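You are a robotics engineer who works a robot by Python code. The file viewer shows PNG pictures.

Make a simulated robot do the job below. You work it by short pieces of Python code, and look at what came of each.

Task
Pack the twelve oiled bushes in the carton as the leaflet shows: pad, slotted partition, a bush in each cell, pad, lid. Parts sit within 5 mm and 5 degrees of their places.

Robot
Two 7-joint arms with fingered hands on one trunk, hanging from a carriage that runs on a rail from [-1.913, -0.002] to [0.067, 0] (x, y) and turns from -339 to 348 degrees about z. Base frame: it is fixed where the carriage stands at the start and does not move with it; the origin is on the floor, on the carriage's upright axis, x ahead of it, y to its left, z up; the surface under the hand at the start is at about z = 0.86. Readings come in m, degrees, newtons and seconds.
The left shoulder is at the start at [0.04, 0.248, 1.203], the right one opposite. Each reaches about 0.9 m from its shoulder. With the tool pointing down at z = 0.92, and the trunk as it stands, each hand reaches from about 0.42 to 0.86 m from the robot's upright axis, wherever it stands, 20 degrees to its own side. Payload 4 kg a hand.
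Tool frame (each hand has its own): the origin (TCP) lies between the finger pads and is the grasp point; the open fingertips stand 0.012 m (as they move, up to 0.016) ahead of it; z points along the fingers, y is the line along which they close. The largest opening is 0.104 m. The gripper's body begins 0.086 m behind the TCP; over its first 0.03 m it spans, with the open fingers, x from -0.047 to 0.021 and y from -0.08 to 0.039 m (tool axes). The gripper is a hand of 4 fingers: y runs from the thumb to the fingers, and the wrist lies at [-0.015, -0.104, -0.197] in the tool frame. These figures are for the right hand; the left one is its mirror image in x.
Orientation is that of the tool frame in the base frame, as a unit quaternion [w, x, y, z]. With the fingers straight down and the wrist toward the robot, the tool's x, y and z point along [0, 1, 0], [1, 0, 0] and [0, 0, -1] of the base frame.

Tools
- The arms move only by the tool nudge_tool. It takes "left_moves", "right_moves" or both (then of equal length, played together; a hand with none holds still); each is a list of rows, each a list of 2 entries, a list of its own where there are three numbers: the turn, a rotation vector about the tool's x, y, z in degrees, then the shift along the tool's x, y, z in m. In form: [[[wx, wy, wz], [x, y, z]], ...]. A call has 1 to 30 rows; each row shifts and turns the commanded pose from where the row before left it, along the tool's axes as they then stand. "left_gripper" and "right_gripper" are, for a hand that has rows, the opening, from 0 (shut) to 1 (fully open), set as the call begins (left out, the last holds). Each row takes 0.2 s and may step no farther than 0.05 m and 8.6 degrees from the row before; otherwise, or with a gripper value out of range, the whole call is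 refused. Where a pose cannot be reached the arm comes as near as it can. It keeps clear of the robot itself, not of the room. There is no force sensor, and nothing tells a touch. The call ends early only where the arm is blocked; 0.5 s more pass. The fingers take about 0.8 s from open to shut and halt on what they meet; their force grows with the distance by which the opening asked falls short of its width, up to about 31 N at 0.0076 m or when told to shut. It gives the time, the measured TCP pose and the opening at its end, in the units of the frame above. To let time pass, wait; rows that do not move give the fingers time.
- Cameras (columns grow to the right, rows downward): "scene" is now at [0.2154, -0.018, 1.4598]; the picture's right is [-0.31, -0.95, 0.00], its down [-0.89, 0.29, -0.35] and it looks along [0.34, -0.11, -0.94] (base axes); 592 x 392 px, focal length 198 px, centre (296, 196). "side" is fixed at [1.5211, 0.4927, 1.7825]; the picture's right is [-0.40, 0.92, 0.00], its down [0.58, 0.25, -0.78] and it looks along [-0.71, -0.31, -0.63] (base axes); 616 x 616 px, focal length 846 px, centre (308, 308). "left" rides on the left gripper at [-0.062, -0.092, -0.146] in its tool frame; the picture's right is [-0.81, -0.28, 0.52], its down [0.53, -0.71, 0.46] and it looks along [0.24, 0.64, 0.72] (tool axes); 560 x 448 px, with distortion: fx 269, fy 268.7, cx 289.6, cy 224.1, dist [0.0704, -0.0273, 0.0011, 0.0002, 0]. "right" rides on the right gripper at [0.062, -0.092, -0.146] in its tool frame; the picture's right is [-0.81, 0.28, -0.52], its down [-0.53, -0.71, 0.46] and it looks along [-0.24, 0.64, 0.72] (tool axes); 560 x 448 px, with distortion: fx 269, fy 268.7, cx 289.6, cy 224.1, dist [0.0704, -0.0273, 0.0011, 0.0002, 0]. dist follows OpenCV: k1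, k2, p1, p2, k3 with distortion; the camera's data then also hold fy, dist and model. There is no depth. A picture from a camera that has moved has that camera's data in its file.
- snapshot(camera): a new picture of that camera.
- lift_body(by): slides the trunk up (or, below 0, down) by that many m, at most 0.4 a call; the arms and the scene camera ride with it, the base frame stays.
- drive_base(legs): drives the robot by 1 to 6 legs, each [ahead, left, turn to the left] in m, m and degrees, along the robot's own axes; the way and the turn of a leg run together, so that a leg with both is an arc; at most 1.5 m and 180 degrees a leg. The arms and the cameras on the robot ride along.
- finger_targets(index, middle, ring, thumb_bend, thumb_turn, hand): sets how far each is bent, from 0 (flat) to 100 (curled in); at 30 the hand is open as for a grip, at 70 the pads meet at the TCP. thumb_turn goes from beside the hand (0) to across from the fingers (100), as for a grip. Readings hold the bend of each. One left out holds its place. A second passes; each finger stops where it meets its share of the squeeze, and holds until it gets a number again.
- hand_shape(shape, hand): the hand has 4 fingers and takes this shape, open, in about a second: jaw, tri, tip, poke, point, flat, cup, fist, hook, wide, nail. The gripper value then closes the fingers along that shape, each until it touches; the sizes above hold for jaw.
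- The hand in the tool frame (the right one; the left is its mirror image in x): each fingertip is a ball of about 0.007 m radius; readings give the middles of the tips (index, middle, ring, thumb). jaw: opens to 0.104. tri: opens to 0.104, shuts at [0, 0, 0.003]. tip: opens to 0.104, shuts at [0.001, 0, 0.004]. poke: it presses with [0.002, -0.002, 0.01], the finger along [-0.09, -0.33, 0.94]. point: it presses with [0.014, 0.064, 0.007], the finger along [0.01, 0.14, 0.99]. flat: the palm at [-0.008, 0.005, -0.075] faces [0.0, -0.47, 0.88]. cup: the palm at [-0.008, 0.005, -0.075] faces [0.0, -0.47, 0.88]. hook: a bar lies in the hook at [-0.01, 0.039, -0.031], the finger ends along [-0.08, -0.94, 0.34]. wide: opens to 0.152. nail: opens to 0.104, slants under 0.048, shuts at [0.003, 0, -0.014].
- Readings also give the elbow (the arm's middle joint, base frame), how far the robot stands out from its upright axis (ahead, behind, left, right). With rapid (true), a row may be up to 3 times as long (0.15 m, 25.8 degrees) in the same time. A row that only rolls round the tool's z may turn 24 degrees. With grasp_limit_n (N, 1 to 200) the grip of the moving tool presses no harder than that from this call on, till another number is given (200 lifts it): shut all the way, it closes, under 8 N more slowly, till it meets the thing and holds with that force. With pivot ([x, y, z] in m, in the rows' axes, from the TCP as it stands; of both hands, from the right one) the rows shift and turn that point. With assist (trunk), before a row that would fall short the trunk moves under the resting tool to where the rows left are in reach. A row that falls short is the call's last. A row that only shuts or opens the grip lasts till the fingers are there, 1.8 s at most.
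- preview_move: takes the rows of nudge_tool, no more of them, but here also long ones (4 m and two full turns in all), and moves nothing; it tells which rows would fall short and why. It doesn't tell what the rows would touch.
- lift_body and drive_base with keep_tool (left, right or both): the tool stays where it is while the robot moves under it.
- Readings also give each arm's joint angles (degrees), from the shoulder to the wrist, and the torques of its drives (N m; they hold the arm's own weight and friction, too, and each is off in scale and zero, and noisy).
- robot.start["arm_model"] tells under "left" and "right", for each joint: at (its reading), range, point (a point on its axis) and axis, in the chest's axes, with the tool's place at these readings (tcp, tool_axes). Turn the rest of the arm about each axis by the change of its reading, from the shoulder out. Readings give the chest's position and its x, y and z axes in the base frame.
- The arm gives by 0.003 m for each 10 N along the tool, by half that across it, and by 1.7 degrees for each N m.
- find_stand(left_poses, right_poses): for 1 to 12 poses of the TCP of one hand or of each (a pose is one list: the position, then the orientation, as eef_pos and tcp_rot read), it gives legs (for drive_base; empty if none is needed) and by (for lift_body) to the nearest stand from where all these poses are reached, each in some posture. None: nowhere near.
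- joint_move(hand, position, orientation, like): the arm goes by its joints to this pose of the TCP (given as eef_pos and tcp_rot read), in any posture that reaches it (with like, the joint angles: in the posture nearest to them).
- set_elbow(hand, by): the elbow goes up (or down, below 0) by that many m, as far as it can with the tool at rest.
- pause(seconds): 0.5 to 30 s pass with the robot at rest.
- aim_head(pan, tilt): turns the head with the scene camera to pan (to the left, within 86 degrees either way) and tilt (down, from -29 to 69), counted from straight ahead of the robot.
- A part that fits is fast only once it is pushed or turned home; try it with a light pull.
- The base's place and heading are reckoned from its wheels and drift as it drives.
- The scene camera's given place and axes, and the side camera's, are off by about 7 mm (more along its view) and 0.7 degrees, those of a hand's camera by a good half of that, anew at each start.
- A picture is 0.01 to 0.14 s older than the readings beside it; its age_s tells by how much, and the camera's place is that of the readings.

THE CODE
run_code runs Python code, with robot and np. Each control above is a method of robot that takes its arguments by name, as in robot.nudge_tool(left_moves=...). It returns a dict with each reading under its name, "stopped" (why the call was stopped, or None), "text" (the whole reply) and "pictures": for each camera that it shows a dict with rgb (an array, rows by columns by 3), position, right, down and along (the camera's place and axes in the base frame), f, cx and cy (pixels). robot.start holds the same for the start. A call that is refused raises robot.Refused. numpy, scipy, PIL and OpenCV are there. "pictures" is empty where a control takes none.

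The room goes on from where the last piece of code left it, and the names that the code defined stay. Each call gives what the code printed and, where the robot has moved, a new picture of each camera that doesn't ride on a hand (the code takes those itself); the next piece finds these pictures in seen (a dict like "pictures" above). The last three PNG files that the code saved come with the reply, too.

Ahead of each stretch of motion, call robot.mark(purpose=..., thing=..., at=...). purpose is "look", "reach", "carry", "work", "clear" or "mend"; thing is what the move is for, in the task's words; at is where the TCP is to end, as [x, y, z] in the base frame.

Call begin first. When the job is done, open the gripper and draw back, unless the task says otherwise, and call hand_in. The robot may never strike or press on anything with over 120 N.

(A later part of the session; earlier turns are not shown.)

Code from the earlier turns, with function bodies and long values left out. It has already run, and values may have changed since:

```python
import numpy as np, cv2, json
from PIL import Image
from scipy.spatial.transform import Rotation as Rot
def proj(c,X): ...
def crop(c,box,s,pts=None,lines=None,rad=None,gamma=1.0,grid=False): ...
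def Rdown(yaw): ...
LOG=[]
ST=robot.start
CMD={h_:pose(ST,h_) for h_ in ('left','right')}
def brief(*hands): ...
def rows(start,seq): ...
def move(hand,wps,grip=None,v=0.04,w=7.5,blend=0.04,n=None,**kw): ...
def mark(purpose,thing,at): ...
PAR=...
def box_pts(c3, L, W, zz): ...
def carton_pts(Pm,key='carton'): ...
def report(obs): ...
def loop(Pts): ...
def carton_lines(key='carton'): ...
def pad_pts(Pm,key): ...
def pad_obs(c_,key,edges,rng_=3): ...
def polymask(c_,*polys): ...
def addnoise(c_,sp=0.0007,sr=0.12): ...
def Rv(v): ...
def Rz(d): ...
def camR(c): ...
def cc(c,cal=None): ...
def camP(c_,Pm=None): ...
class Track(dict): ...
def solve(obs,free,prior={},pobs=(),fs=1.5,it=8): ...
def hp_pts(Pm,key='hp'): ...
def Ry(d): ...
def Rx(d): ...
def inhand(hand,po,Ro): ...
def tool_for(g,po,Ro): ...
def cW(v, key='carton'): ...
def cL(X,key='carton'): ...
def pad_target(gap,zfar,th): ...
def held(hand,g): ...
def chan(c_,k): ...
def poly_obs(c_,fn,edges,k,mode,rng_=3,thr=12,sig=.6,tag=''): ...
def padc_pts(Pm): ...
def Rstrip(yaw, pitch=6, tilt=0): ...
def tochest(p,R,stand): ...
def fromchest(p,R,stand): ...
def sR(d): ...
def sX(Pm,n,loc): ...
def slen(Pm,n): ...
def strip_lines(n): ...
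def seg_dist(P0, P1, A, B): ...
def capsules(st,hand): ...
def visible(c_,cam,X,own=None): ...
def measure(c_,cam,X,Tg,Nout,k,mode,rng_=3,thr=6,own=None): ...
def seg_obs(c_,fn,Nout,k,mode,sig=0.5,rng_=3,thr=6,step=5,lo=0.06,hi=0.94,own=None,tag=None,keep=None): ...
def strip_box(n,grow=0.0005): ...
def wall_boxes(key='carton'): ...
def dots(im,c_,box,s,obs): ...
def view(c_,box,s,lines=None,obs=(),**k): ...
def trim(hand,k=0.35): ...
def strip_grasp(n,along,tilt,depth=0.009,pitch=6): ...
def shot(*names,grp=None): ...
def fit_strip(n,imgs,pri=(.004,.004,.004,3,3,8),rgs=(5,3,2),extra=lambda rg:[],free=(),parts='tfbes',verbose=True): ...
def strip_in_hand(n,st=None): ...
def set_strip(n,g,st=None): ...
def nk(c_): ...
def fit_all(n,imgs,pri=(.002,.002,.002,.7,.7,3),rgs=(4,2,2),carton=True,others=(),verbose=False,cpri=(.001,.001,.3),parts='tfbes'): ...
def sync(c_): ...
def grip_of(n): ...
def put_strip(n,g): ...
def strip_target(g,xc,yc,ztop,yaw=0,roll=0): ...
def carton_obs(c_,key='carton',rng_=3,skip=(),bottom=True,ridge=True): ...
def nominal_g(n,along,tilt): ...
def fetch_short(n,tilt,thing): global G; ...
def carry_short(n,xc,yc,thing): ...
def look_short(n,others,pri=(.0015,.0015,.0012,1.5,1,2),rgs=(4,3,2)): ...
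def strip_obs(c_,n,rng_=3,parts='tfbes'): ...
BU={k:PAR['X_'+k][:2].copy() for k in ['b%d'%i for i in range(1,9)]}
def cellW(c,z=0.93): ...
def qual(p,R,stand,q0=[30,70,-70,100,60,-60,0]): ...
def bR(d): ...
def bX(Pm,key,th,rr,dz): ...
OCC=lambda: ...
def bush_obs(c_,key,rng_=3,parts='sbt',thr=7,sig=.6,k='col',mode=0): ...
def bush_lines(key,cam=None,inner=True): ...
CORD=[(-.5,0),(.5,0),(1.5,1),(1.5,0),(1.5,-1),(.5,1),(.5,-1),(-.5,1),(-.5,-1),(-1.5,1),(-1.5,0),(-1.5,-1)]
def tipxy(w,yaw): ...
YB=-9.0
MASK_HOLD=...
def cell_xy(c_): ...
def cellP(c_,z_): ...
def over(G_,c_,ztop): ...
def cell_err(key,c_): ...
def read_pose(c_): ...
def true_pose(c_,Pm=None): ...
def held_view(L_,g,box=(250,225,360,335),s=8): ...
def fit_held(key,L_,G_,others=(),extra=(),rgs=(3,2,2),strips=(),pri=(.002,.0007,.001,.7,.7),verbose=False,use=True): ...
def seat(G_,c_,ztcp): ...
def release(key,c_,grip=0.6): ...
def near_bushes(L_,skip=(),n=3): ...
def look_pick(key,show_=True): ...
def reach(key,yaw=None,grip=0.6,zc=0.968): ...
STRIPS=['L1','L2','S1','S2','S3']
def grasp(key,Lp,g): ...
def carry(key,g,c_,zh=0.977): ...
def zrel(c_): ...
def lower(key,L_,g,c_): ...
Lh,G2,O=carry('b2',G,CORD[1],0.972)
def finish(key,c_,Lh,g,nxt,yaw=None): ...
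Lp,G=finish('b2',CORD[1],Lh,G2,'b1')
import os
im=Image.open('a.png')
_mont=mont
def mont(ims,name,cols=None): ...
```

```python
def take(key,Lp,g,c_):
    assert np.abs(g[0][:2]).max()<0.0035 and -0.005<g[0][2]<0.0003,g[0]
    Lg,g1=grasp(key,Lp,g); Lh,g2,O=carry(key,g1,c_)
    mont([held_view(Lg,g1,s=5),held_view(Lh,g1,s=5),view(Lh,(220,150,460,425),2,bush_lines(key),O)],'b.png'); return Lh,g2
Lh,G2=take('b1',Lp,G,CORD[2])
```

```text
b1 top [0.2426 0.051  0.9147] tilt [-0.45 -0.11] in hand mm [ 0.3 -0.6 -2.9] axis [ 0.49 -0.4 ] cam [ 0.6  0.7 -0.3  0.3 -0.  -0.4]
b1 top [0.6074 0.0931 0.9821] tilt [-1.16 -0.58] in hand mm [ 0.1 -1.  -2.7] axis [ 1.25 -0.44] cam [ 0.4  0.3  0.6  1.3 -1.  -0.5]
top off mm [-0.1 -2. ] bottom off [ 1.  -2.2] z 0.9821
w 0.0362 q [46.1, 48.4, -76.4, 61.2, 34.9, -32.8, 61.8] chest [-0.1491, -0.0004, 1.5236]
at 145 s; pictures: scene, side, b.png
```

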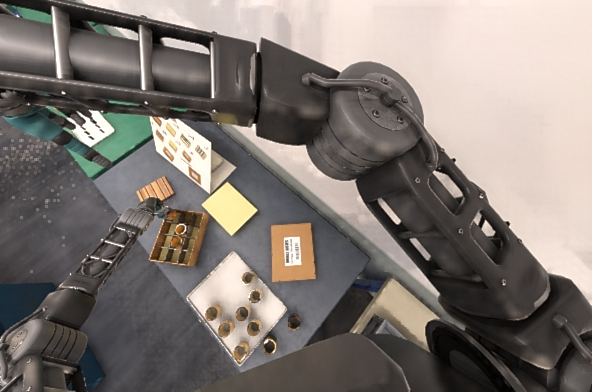

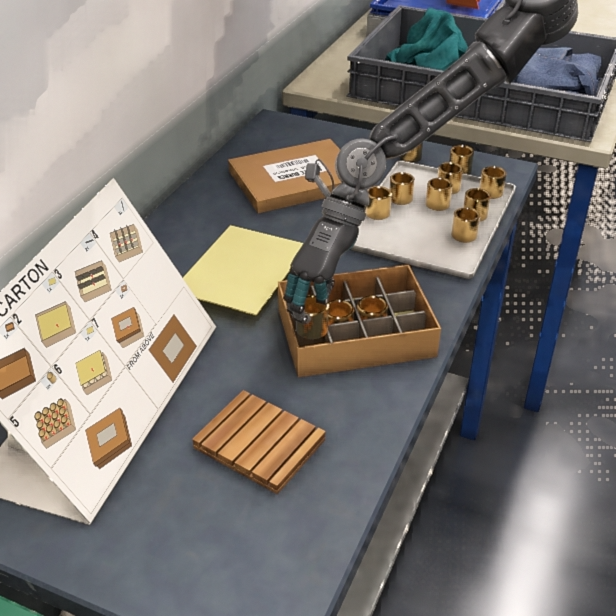

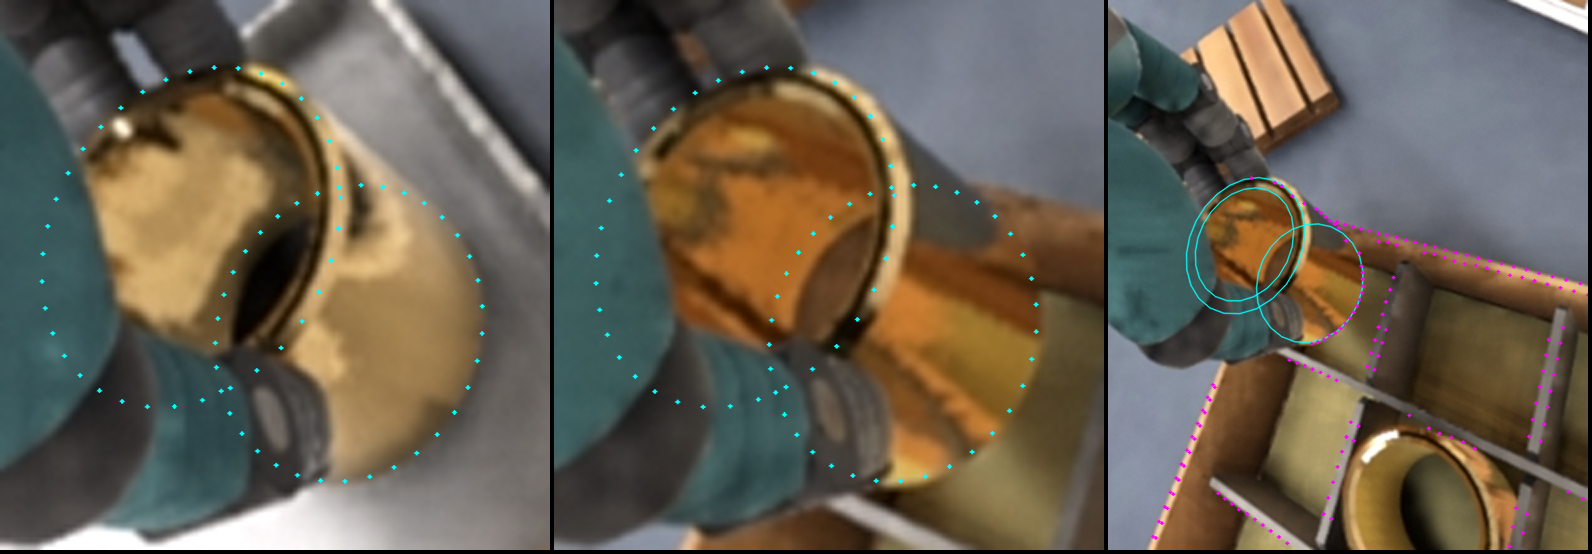

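```python
def reach(key,yaw=None,grip=0.6,zc=0.972):
    R=Rdown(YB if yaw is None else yaw); p0,R0_=CMD['left']; t=np.r_[PAR[key][:2],PAR[key][2]-0.0017]
    mark('reach','oiled bush',t)
    move('left',[(np.r_[p0[:2],zc],R0_),(np.r_[t[:2],zc],R),(t,R)],grip=grip,v=[0.025,0.046,0.016],blend=0.028)
Lp,G=finish('b1',CORD[2],Lh,G2,'b5')
```

```text
b1 top [0.6093 0.0956 0.9377] tilt [-1.54 -0.03] in hand mm [ 0.1 -1.  -2.7] axis [ 1.32 -0.4 ] cam [ 0.3  0.8  0.9  1.  -0.7 -0.5]
top off mm [-1.1  1. ] bottom off [0.  0.2] z 0.9377
tcp [0.6102 0.0953 0.935 ] w 0.036
q [0.2, 70.2, -86.3, 113.9, -35.8, -62.0, 130.6] el [0.152, 0.454, 1.387] chest [-0.1489, -0.0003, 1.5242]
b5 [0.1648 0.218  0.9149] in hand mm [ 0.3 -1.4 -2.2] cam [ 0.3  0.2  0.2 -2.  -3.2  0.9] seen ['b5', 'b4', 'b8', 'b7']
at 151 s; pictures: scene, side, a.png
```

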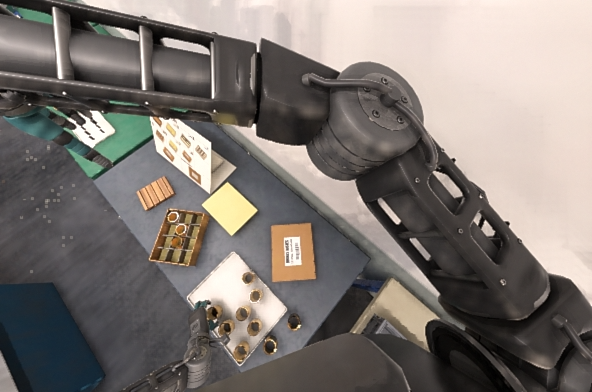

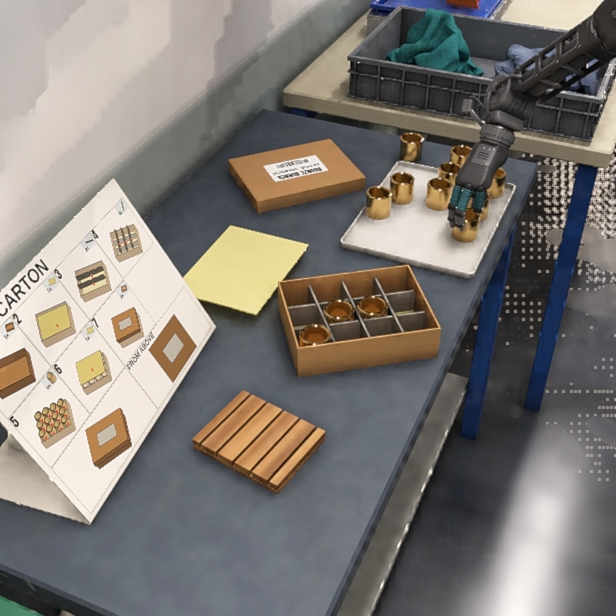

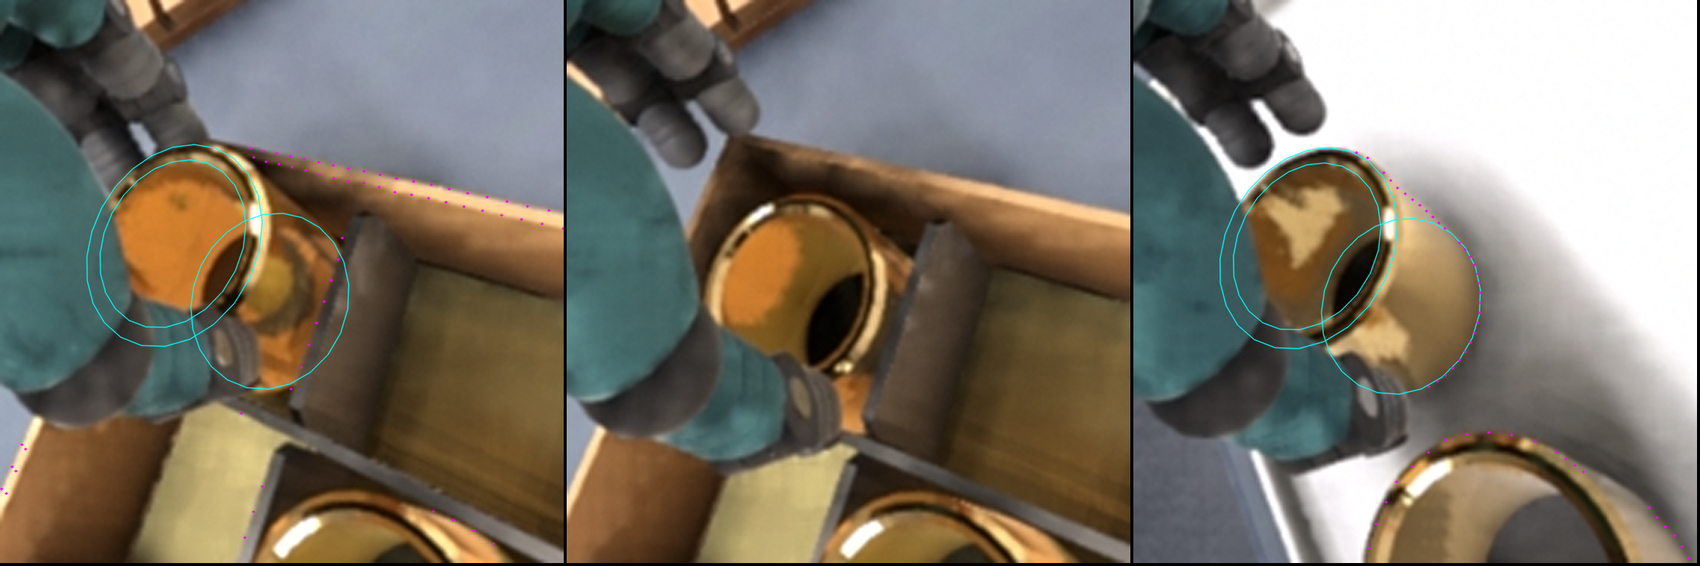

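```python
Lh,G2=take('b5',Lp,G,CORD[3])
```

```text
b5 top [0.1647 0.2179 0.9141] tilt [0.17 0.33] in hand mm [ 0.2 -1.  -1.1] axis [-0.07  0.18] cam [-0.1  0.1  0.6 -2.1 -2.5  1.5]
b5 top [0.5628 0.0628 0.9791] tilt [-0.81 -0.32] in hand mm [ 0.1 -1.3 -0.7] axis [ 0.77 -0.23] cam [ 0.6  0.9  0.5 -0.2 -0.1  0.6]
top off mm [-1.4  1.1] bottom off [-0.7  0.9] z 0.9791
w 0.0345 q [40.3, 49.3, -71.0, 72.1, 24.9, -40.6, 70.3] chest [-0.1491, -0.0003, 1.5237]
at 157 s; pictures: scene, side, b.png
```

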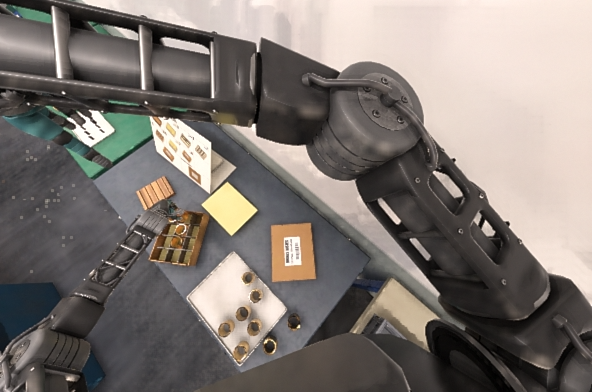

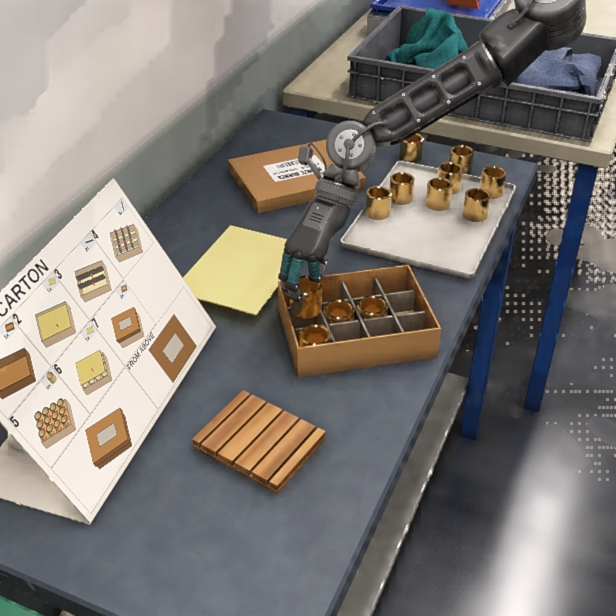

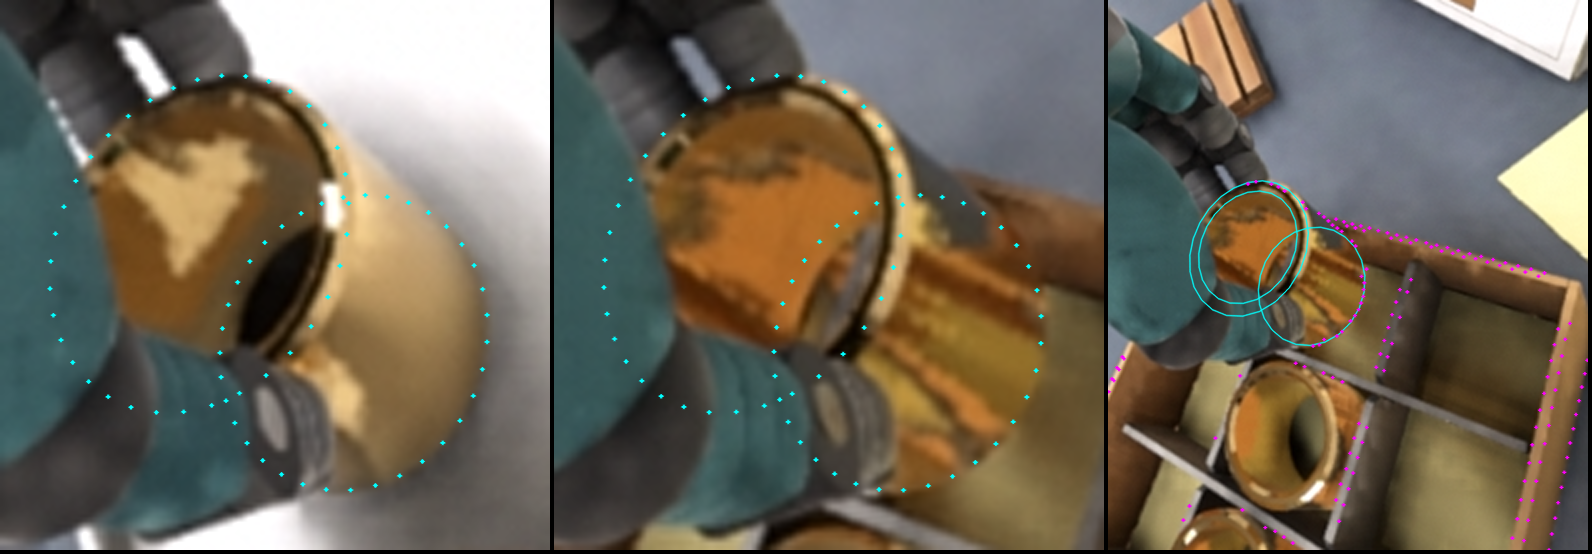

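```python
def reach(key,yaw=None,grip=0.6,zc=0.972):
    R=Rdown(YB if yaw is None else yaw); p0,R0_=CMD['left']; t=np.r_[PAR[key][:2],PAR[key][2]-0.0028]
    mark('reach','oiled bush',t)
    move('left',[(np.r_[p0[:2],zc],R0_),(np.r_[t[:2],zc],R),(t,R)],grip=grip,v=[0.025,0.046,0.016],blend=0.028)
def finish(key,c_,Lh,g,nxt,yaw=None,grip=0.6):
    L2,O=lower(key,Lh,g,c_); im0=view(L2,(230,190,420,380),3,bush_lines(key),O)
    d=PAR[key]; off=np.abs(cL(d[:3])[:2]-cell_xy(c_)).max()
    if off>0.0032 or abs(CMD['left'][0][2]-zrel(c_))>0.003 or ST['stopped']:
        mont([im0],'a.png'); raise RuntimeError('check before release')
    release(key,c_,grip); La=shot('left'); im1=crop(La,(230,190,420,380),3)
    if nxt is None: mont([im0,im1],'a.png'); return None,None
    reach(nxt,yaw,grip); print('q',ST['left_joint angles'],'el',ST['left_elbow'],'chest',ST['chest position'])
    Lp,G_,im2=look_pick(nxt); mont([im0,im1,cv2.resize(im2,im1.shape[1::-1],interpolation=cv2.INTER_AREA)],'a.png'); return Lp,G_
print(np.linalg.norm(PAR['b4'][:2]-PAR['b6'][:2]))
Lp,G=finish('b5',CORD[3],Lh,G2,'b4',grip=0.57)
```

```text
0.07406522691076729
b5 top [0.5636 0.0516 0.9455] tilt [-1.45 -0.76] in hand mm [ 0.1 -1.3 -0.7] axis [ 0.86 -0.22] cam [-0.6 -0.2 -0.2  1.6 -0.6 -0.5]
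top off mm [ 8.2 -4.8] bottom off [ 9.6 -5. ] z 0.9455
tcp [0.565  0.0512 0.9448] w 0.0355
Traceback (most recent call last):
  File "code89", line 16, in <module>
    Lp,G=finish('b5',CORD[3],Lh,G2,'b4',grip=0.57)
         ~~~~~~^^^^^^^^^^^^^^^^^^^^^^^^^^^^^^^^^^^
  File "code89", line 10, in finish
    mont([im0],'a.png'); raise RuntimeError('check before release')
                         ^^^^^^^^^^^^^^^^^^^^^^^^^^^^^^^^^^^^^^^^^^
RuntimeError: check before release
at 158 s; pictures: scene, side, a.png
```

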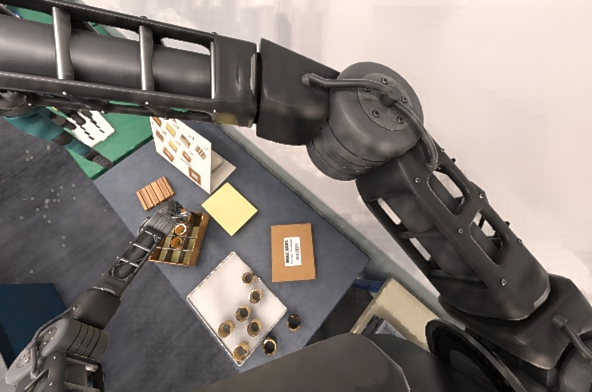

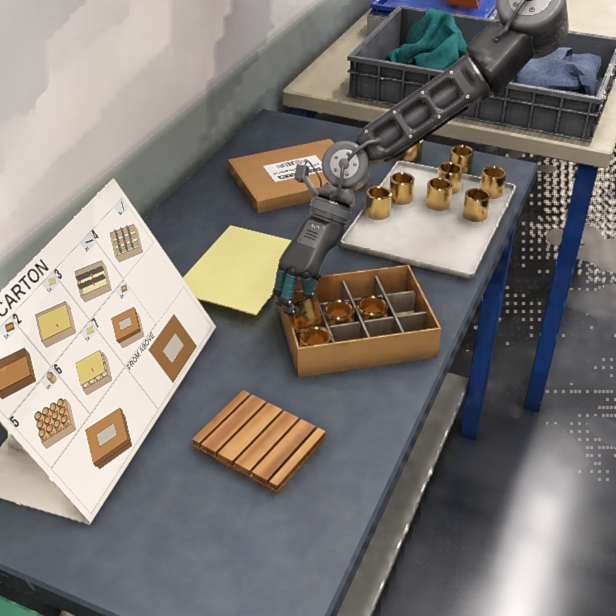

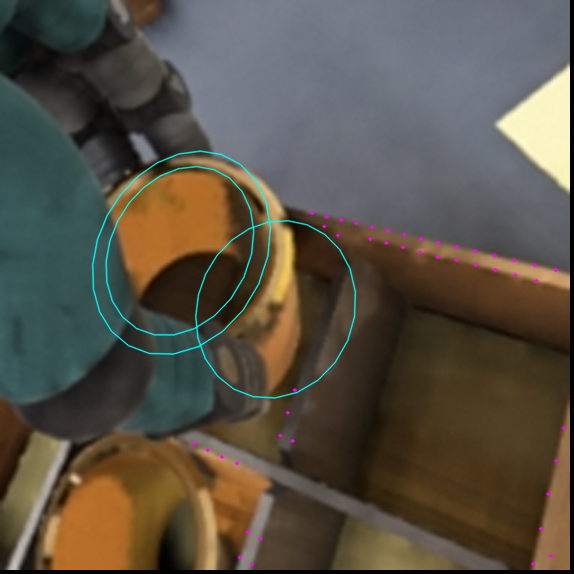

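```python
print(ST['text']); print(LOG[-2]['text'][:900]); print('target',seat(G2,CORD[3],zrel(CORD[3]))[0])
Dm,Lm,Rm,Sm=shot('side','left','right','scene')
mont([crop(Lm,(200,150,480,448),4,gamma=.8)],'a.png'); mont([crop(Dm,(260,255,380,365),10,gamma=.7)],'b.png'); mont([crop(Rm,(20,230,200,370),7,gamma=.7)],'c.png')
```

```text
time: 158.4
left_eef_pos: [0.5637, 0.0512, 0.9432]
left_tcp_rot: [0.01, 0.763, 0.646, 0.002]
left_gripper_width: 0.0355
left_shape: tri
left_bend: [58.0, 58.0, 100.0, 55.0, 100.0]
left_fingertips: [[-0.0086, 0.0237, 0.0027], [0.0091, 0.0247, 0.0023], [0.0263, -0.0039, -0.0664], [-0.0007, -0.0328, 0.0034]]
left_joint angles: [38.7, 44.2, -70.6, 64.4, 21.8, -35.8, 70.8]
left_joint torques: [6.61, 11.85, 2.78, -5.45, -0.25, -2.0, -0.22]
left_elbow: [0.2503, 0.2924, 1.3325]
right_eef_pos: [0.4246, -0.0287, 1.5178]
right_tcp_rot: [0.0, 0.71, 0.704, -0.001]
right_gripper_width: 0.1036
right_shape: jaw
right_bend: [30.0, 30.0, 30.0, 30.0, 97.0]
right_fingertips: [[0.0057, 0.0581, 0.003], [-0.0104, 0.0595, 0.0032], [-0.0281, 0.0599, 0.0001], [0.0003, -0.0593, 0.0011]]
right_joint angles: [105.3, -15.8, -75.1, 59.6, -110.0, 81.6, -132.4]
right_joint torques: [17.5, 3.98, 7.07, -0.83, -0.44, -0.17, 0.2]
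right_elbow: [0.0772, -0.2768, 1.6116]
left joints allow a turn about the tool's z of: [20.0, -70.0]
trunk travel left (down, up): [-0.646, 0.117]
robot x, y, heading: [-0.1506, -0.0022, -29.0]
stands out: [0.655, 0.094, 0.527, 0.318]
chest position: [-0.1488, -0.0011, 1.5241]
chest axes: [[0.8732, -0.4873, 0.0005], [0.4873, 0.8732, -0.0006], [-0.0001, 0.0007, 1.0]]
head pan, tilt: [-18.0, 69.2]
time: 157.0
left_eef_pos: [0.5631, 0.0624, 0.9776]
left_tcp_rot: [0.0, 0.759, 0.651, 0.002]
left_gripper_width: 0.0345
left_shape: tri
left_bend: [55.0, 55.0, 100.0, 55.0, 100.0]
left_fingertips: [[-0.0093, 0.0259, 0.0039], [0.0091, 0.0264, 0.0039], [0.0263, -0.0039, -0.0664], [-0.0026, -0.0287, 0.0029]]
left_joint angles: [40.3, 49.3, -71.0, 72.1, 24.9, -40.6, 70.3]
left_joint torques: [15.77, 6.98, 8.18, 2.12, -0.47, 0.32, 0.07]
left_elbow: [0.2551, 0.3167, 1.3506]
right_eef_pos: [0.4225, -0.028, 1.5179]
right_tcp_rot: [0.0, 0.71, 0.704, -0.001]
right_gripper_width: 0.1036
right_shape: jaw
right_bend: [30.0, 30.0, 30.0, 30.0, 97.0]
right_fingertips: [[0.0057, 0.0581, 0.003], [-0.0104, 0.0595, 0.0032], [-0.0281, 0.0599, 0.0001], [0.0003, -0.0593, 0.0011]]
right_joint angles: [105.3, -15.8, -75.1, 59.5, -109.9, 81.6, -132.4]
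right_joint torques: [17.46, 4.53, 6.51, -1.02, -0.43, -0.25, 0
target [0.564  0.0611 0.9352]
at 158 s; pictures: a.png, b.png, c.png
```

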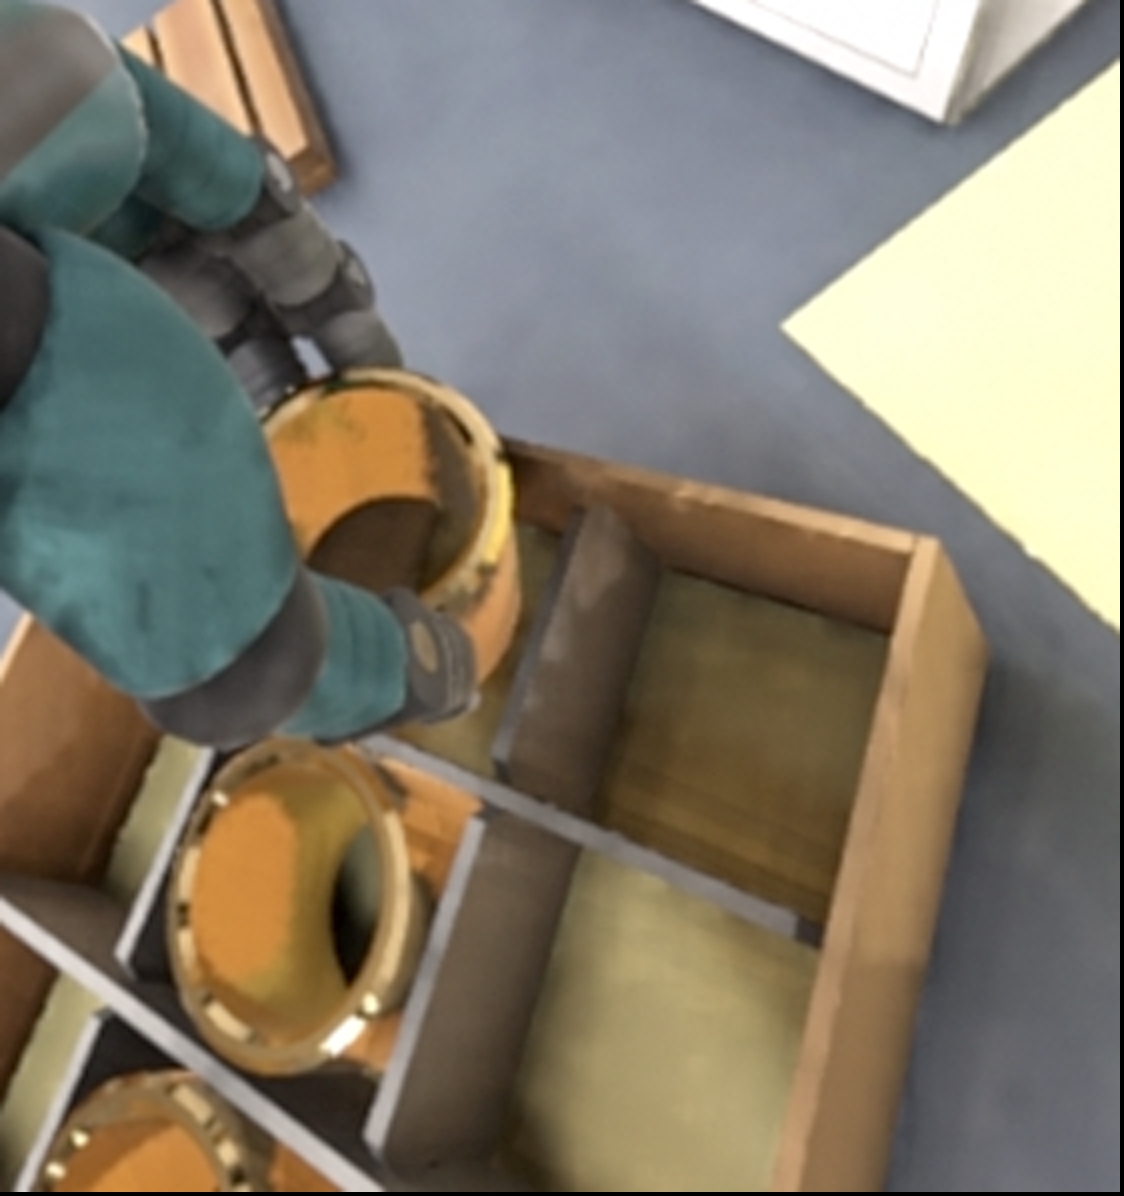

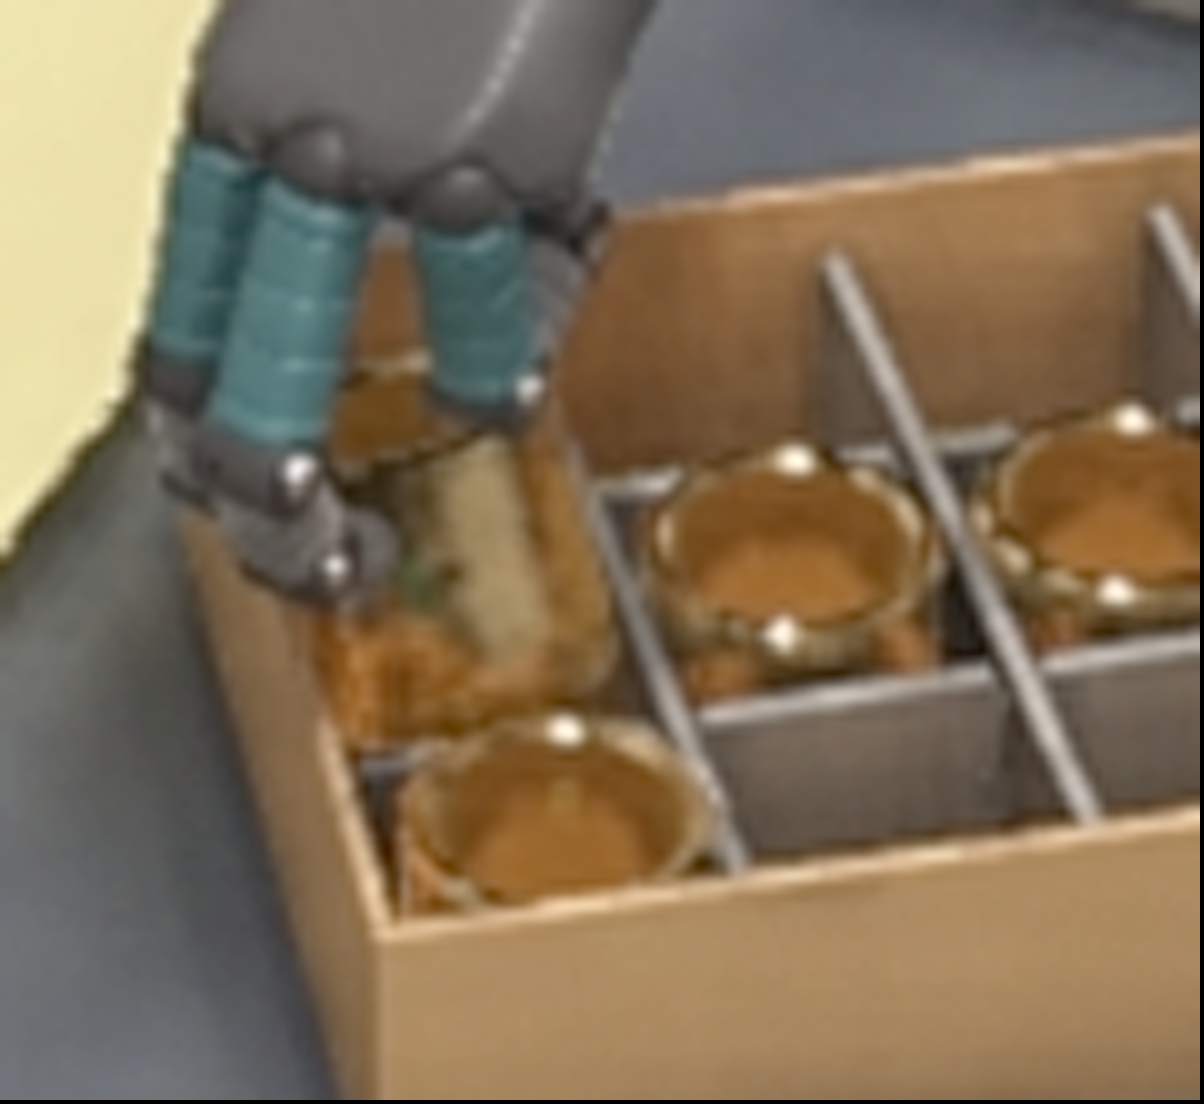

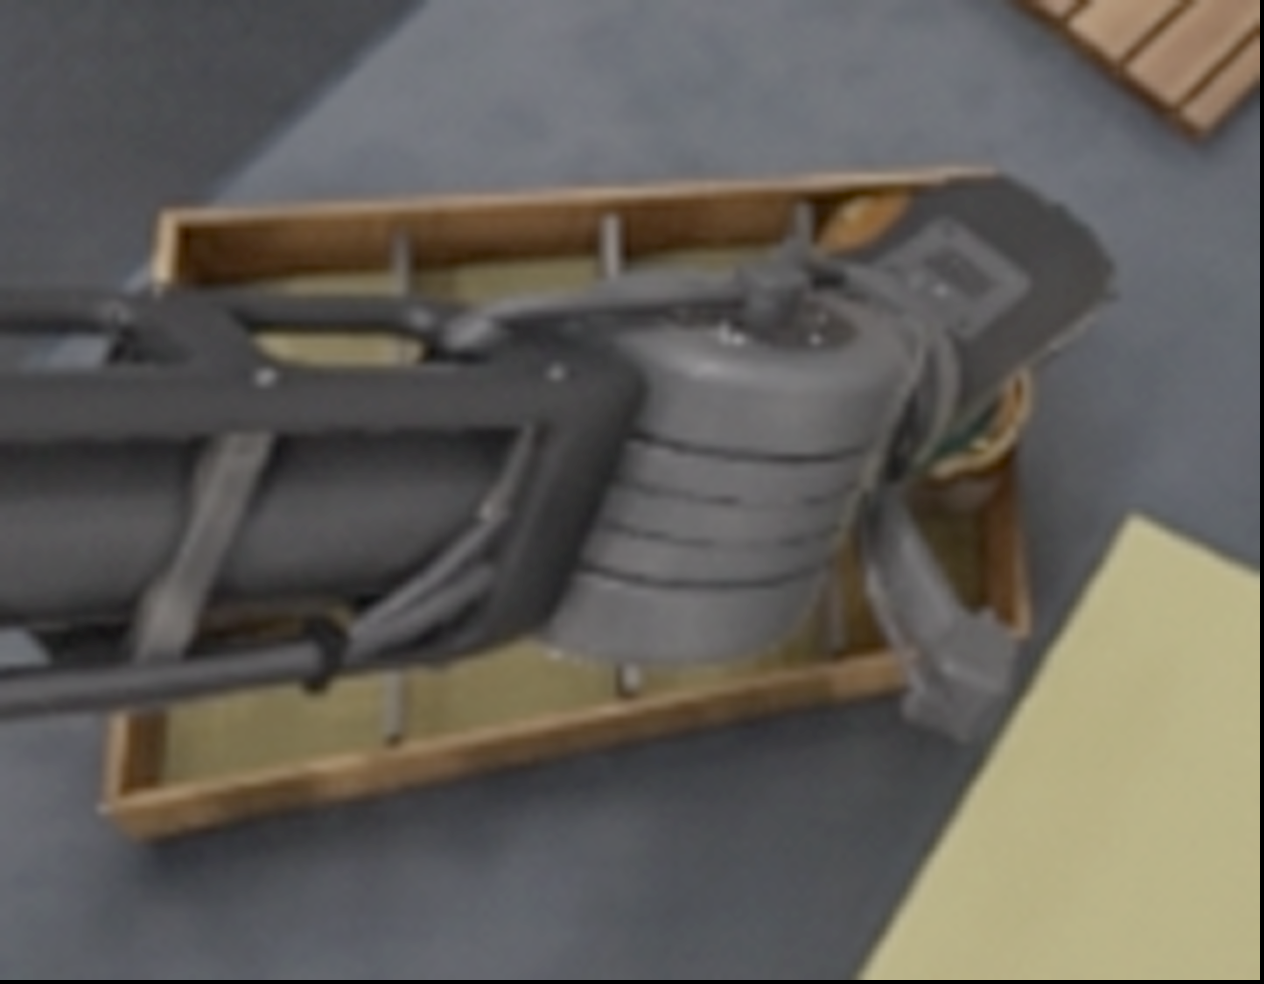

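```python
polymask(Lm,MASK_HOLD)
print('before',PAR['carton'])
ACTIVE=[k for k in BU if k!='b5']
O=fit_all(None,[Lm,Dm,Rm],rgs=(3,2,2),others=STRIPS)
print(true_pose(Lm)[0])
# hand-picked rim points (crop a.png: origin 200,150 scale 4)
A=lambda x,y:(200+(x+.5)/4-.5,150+(y+.5)/4-.5)
B=lambda x,y:(260+(x+.5)/10-.5,255+(y+.5)/10-.5)
from scipy.optimize import least_squares
camL=camP(Lm); camD_=camP(Dm); th=np.linspace(0,2*np.pi,721)
def dist(cam,pts,r_,dz,d):
    X=np.c_[r_*np.cos(th),r_*np.sin(th),np.full(len(th),-dz)]@bR(d).T+d[:3]; uv=proj(cam,X)
    return np.array([np.linalg.norm(uv-np.array(q_),axis=1).min() for q_ in pts])
top=[A(*q_) for q_ in [(275,410),(310,383),(360,368),(410,372),(460,398),(495,438),(513,490),(505,550),(480,600)]]
hole=[A(*q_) for q_ in [(312,550),(340,515),(380,497),(430,500)]]
bot=[A(*q_) for q_ in [(520,610),(505,650),(482,682)]]
sb=[B(*q_) for q_ in [(612,660),(590,690),(540,708)]]; st_=[B(*q_) for q_ in [(345,465),(400,458),(460,438)]]
def f(d): return np.r_[dist(camL,top,.024,0.0005,d),dist(camL,hole,.0195,.0486,d),dist(camL,bot,.024,.0486,d),dist(camD_,sb,.024,.0486,d),dist(camD_,st_,.0225,0,d)]
r_=least_squares(f,np.array([.5615,.050,.946,22,0]),x_scale=[.001,.001,.001,1,1],diff_step=None); d=r_.x; print(d,np.round(r_.fun,1))
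PAR['b5']=d; cell_err('b5',CORD[3]); p,R=true_pose(Lm); print('in hand',R.T@(d[:3]-p),R.T@bR(d)[:,2])
ln=bush_lines('b5')+sum([strip_lines(n) for n in ('L1','L2','S2')],[])
mont([view(Lm,(220,190,440,400),5,ln)],'a.png'); mont([view(Dm,(260,255,380,365),9,bush_lines('b5'),gamma=.7)],'b.png')
mont([view(Lh,(220,190,440,400),5,sum([strip_lines(n) for n in ('L1','L2','S2')],[])+carton_lines())],'c.png')
```

```text
before [  0.5125   0.1303 -54.314 ]
carton [  0.5127   0.1304 -54.2309] [array([-0.1,  0.2,  0.2,  0.5,  0. , -0.1])]
L1 in carton mm [  0.4  28.  910.5] yaw 0.45 pitch 0.03 roll 0.41 sd [1.45 1.73 0.48 0.74 0.15 1.  ]
L2 in carton mm [  0.4 -28.4 911.1] yaw 0.37 pitch -0.04 roll -0.32 sd [1.21 1.63 0.37 0.24 0.14 0.35]
S1 in carton mm [ -1.   -0.5 910.7] yaw 91.67 pitch -0.03 roll -1.14 sd [1.61 1.24 0.5  0.34 0.15 0.63]
S2 in carton mm [ 56.7   0.4 911. ] yaw 92.28 pitch 0.17 roll -0.91 sd [1.58 1.25 0.49 0.24 0.15 1.  ]
S3 in carton mm [-58.2  -2.2 911.6] yaw 89.81 pitch 0.22 roll 0.34 sd [1.68 1.31 0.5  0.8  0.15 1.  ]
[0.5653 0.0516 0.9451]
[  0.5588   0.0496   0.9486  19.5948 -12.0013] [0.2 0.9 1.  0.6 0.3 0.5 0.1 0.1 1.4 0.8 0.6 0.1 0.4 0.6 0.4 0.9 0.4 0.6 0.4 0.4 0.6 0.4]
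top off mm [  7.1 -10.2] bottom off [-0.2  7.3] z 0.9486
in hand [-0.003  -0.006  -0.0036] [-0.3705 -0.1334 -0.9192]
at 158 s; pictures: a.png, b.png, c.png
```

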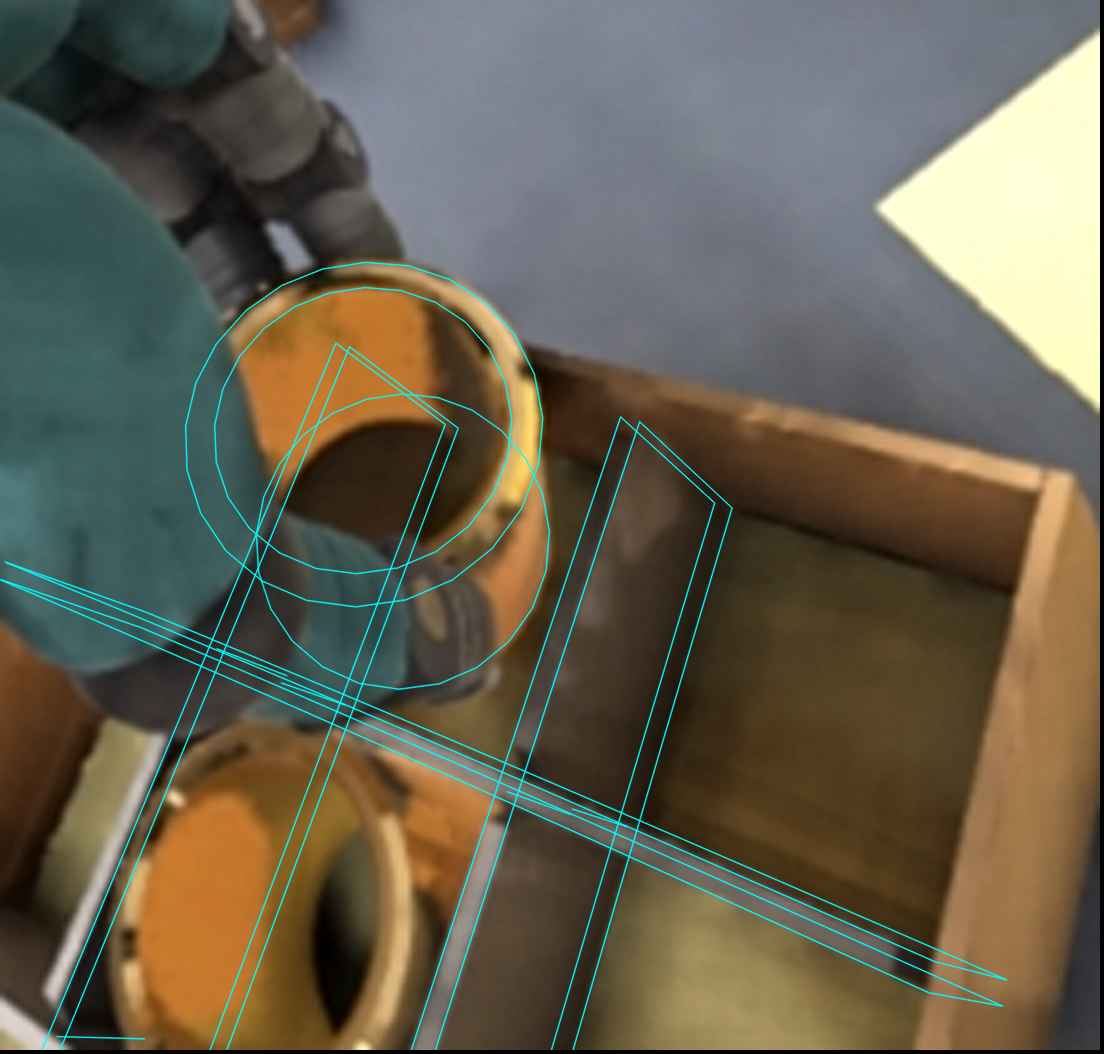

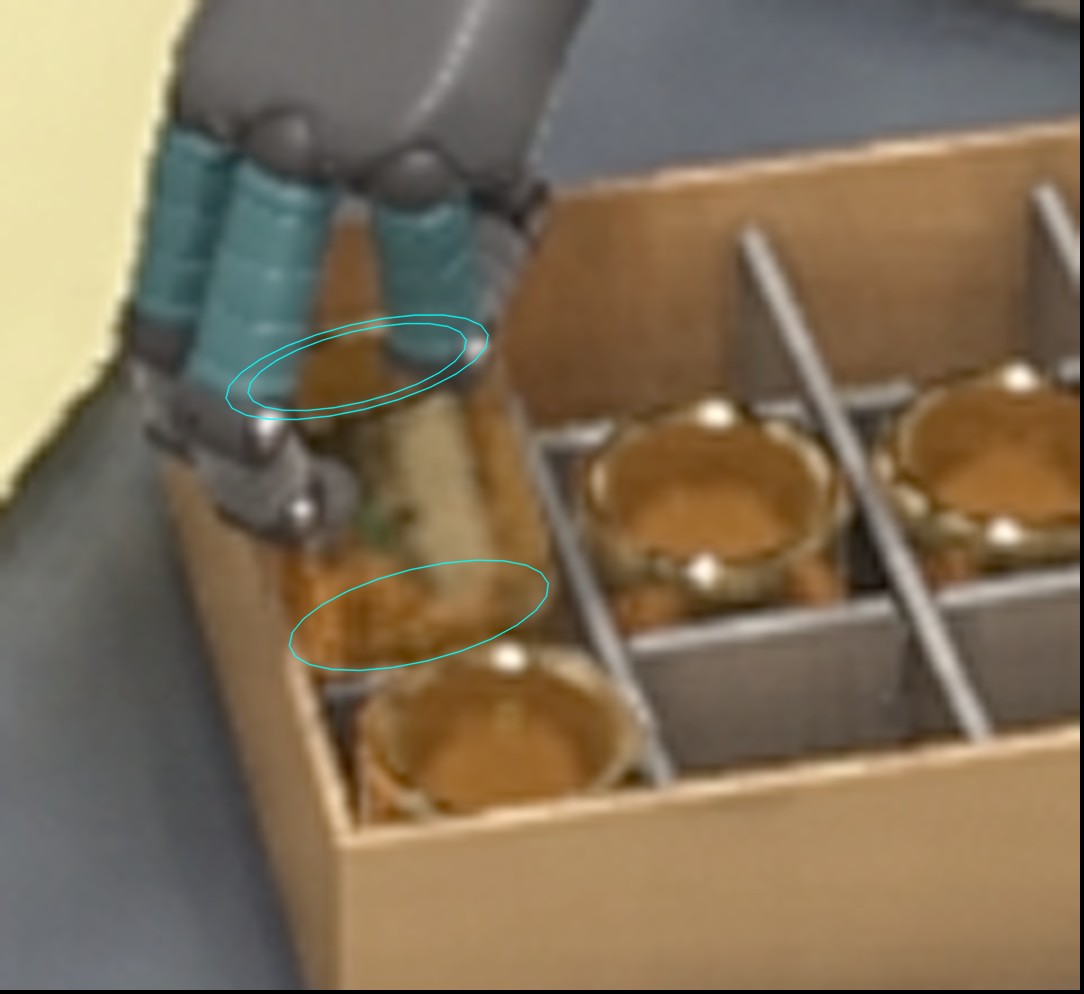

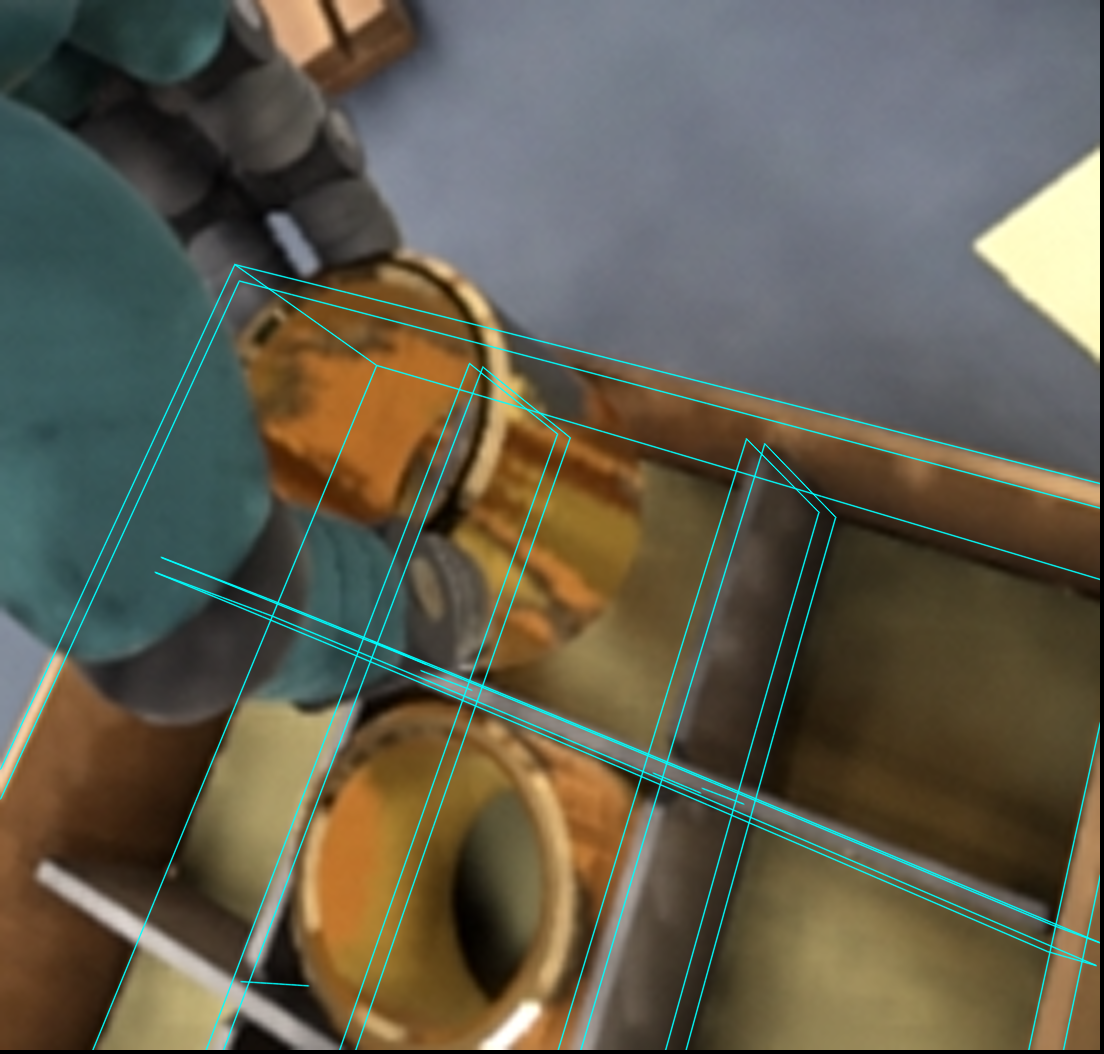

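```python
p,R=true_pose(Lm); GT=(R.T@(PAR['b5'][:3]-p),R.T@bR(PAR['b5']))
pa=np.array([0.5648,0.0525,0.946]); pb=pa+[-0.001,0.002,0.034]
mark('mend','oiled bush',pb)
move('left',[(pa,Rdown(YB)),(pb,Rdown(YB))],v=[0.005,0.008],blend=0.004)
brief('left'); print(ST['left_joint torques'])
Dm2,Lm2,Rm2=shot('side','left','right'); polymask(Lm2,MASK_HOLD)
O=fit_all(None,[Lm2,Dm2,Rm2],rgs=(3,2,2),others=STRIPS)
p,R=true_pose(Lm2); PAR['b5']=np.r_[p+R@GT[0],np.degrees(Rot.from_matrix(R@GT[1]).as_rotvec()[:2])]
mont([view(Lm2,(220,190,440,400),5,None,O)],'a.png'); mont([view(Dm2,(260,245,380,365),9,bush_lines('b5'),gamma=.7)],'b.png')
```

```text
t 160.1 base [-0.1505, -0.0021, -28.9] chest [-0.1495, -0.0002, 1.5244] out [0.648, 0.094, 0.544, 0.318]
left [0.5636 0.0633 0.9701] err mm [-0.2  8.8 -9.9] deg [0.7 0.6 0.4] w 0.033 q [40.9, 48.4, -72.1, 70.3, 25.9, -40.6, 69.6] el [0.2579, 0.3104, 1.3499]
   tips [[-0.0092, 0.0248, 0.0043], [0.0092, 0.0258, 0.0035], [0.0263, -0.0039, -0.0664], [-0.0006, -0.0309, 0.0023]] [56.0, 55.0, 100.0, 55.0, 100.0]
[15.97, 7.25, 7.64, 2.14, -0.32, 0.2, 0.01]
carton [  0.5124   0.1305 -54.1992] [array([ 0.5,  0.4,  0.2,  0.8, -0.9, -0.5])]
L1 in carton mm [  0.6  28.  910.7] yaw 0.61 pitch -0.00 roll -0.98 sd [1.24 1.63 0.39 0.25 0.15 0.64]
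L2 in carton mm [  0.7 -29.2 911.1] yaw 0.56 pitch -0.04 roll 0.26 sd [1.22 1.62 0.41 0.23 0.14 0.36]
S1 in carton mm [  0.1  -0.3 910.6] yaw 90.27 pitch -0.02 roll -0.27 sd [1.63 1.21 0.5  0.22 0.15 0.45]
S2 in carton mm [ 56.7   0.6 911. ] yaw 91.02 pitch 0.17 roll -0.91 sd [1.61 1.21 0.49 0.25 0.15 1.  ]
S3 in carton mm [-57.   -2.  911.7] yaw 89.91 pitch 0.22 roll -0.01 sd [1.68 1.3  0.49 0.67 0.15 0.48]
at 160 s; pictures: scene, side, a.png, b.png
```

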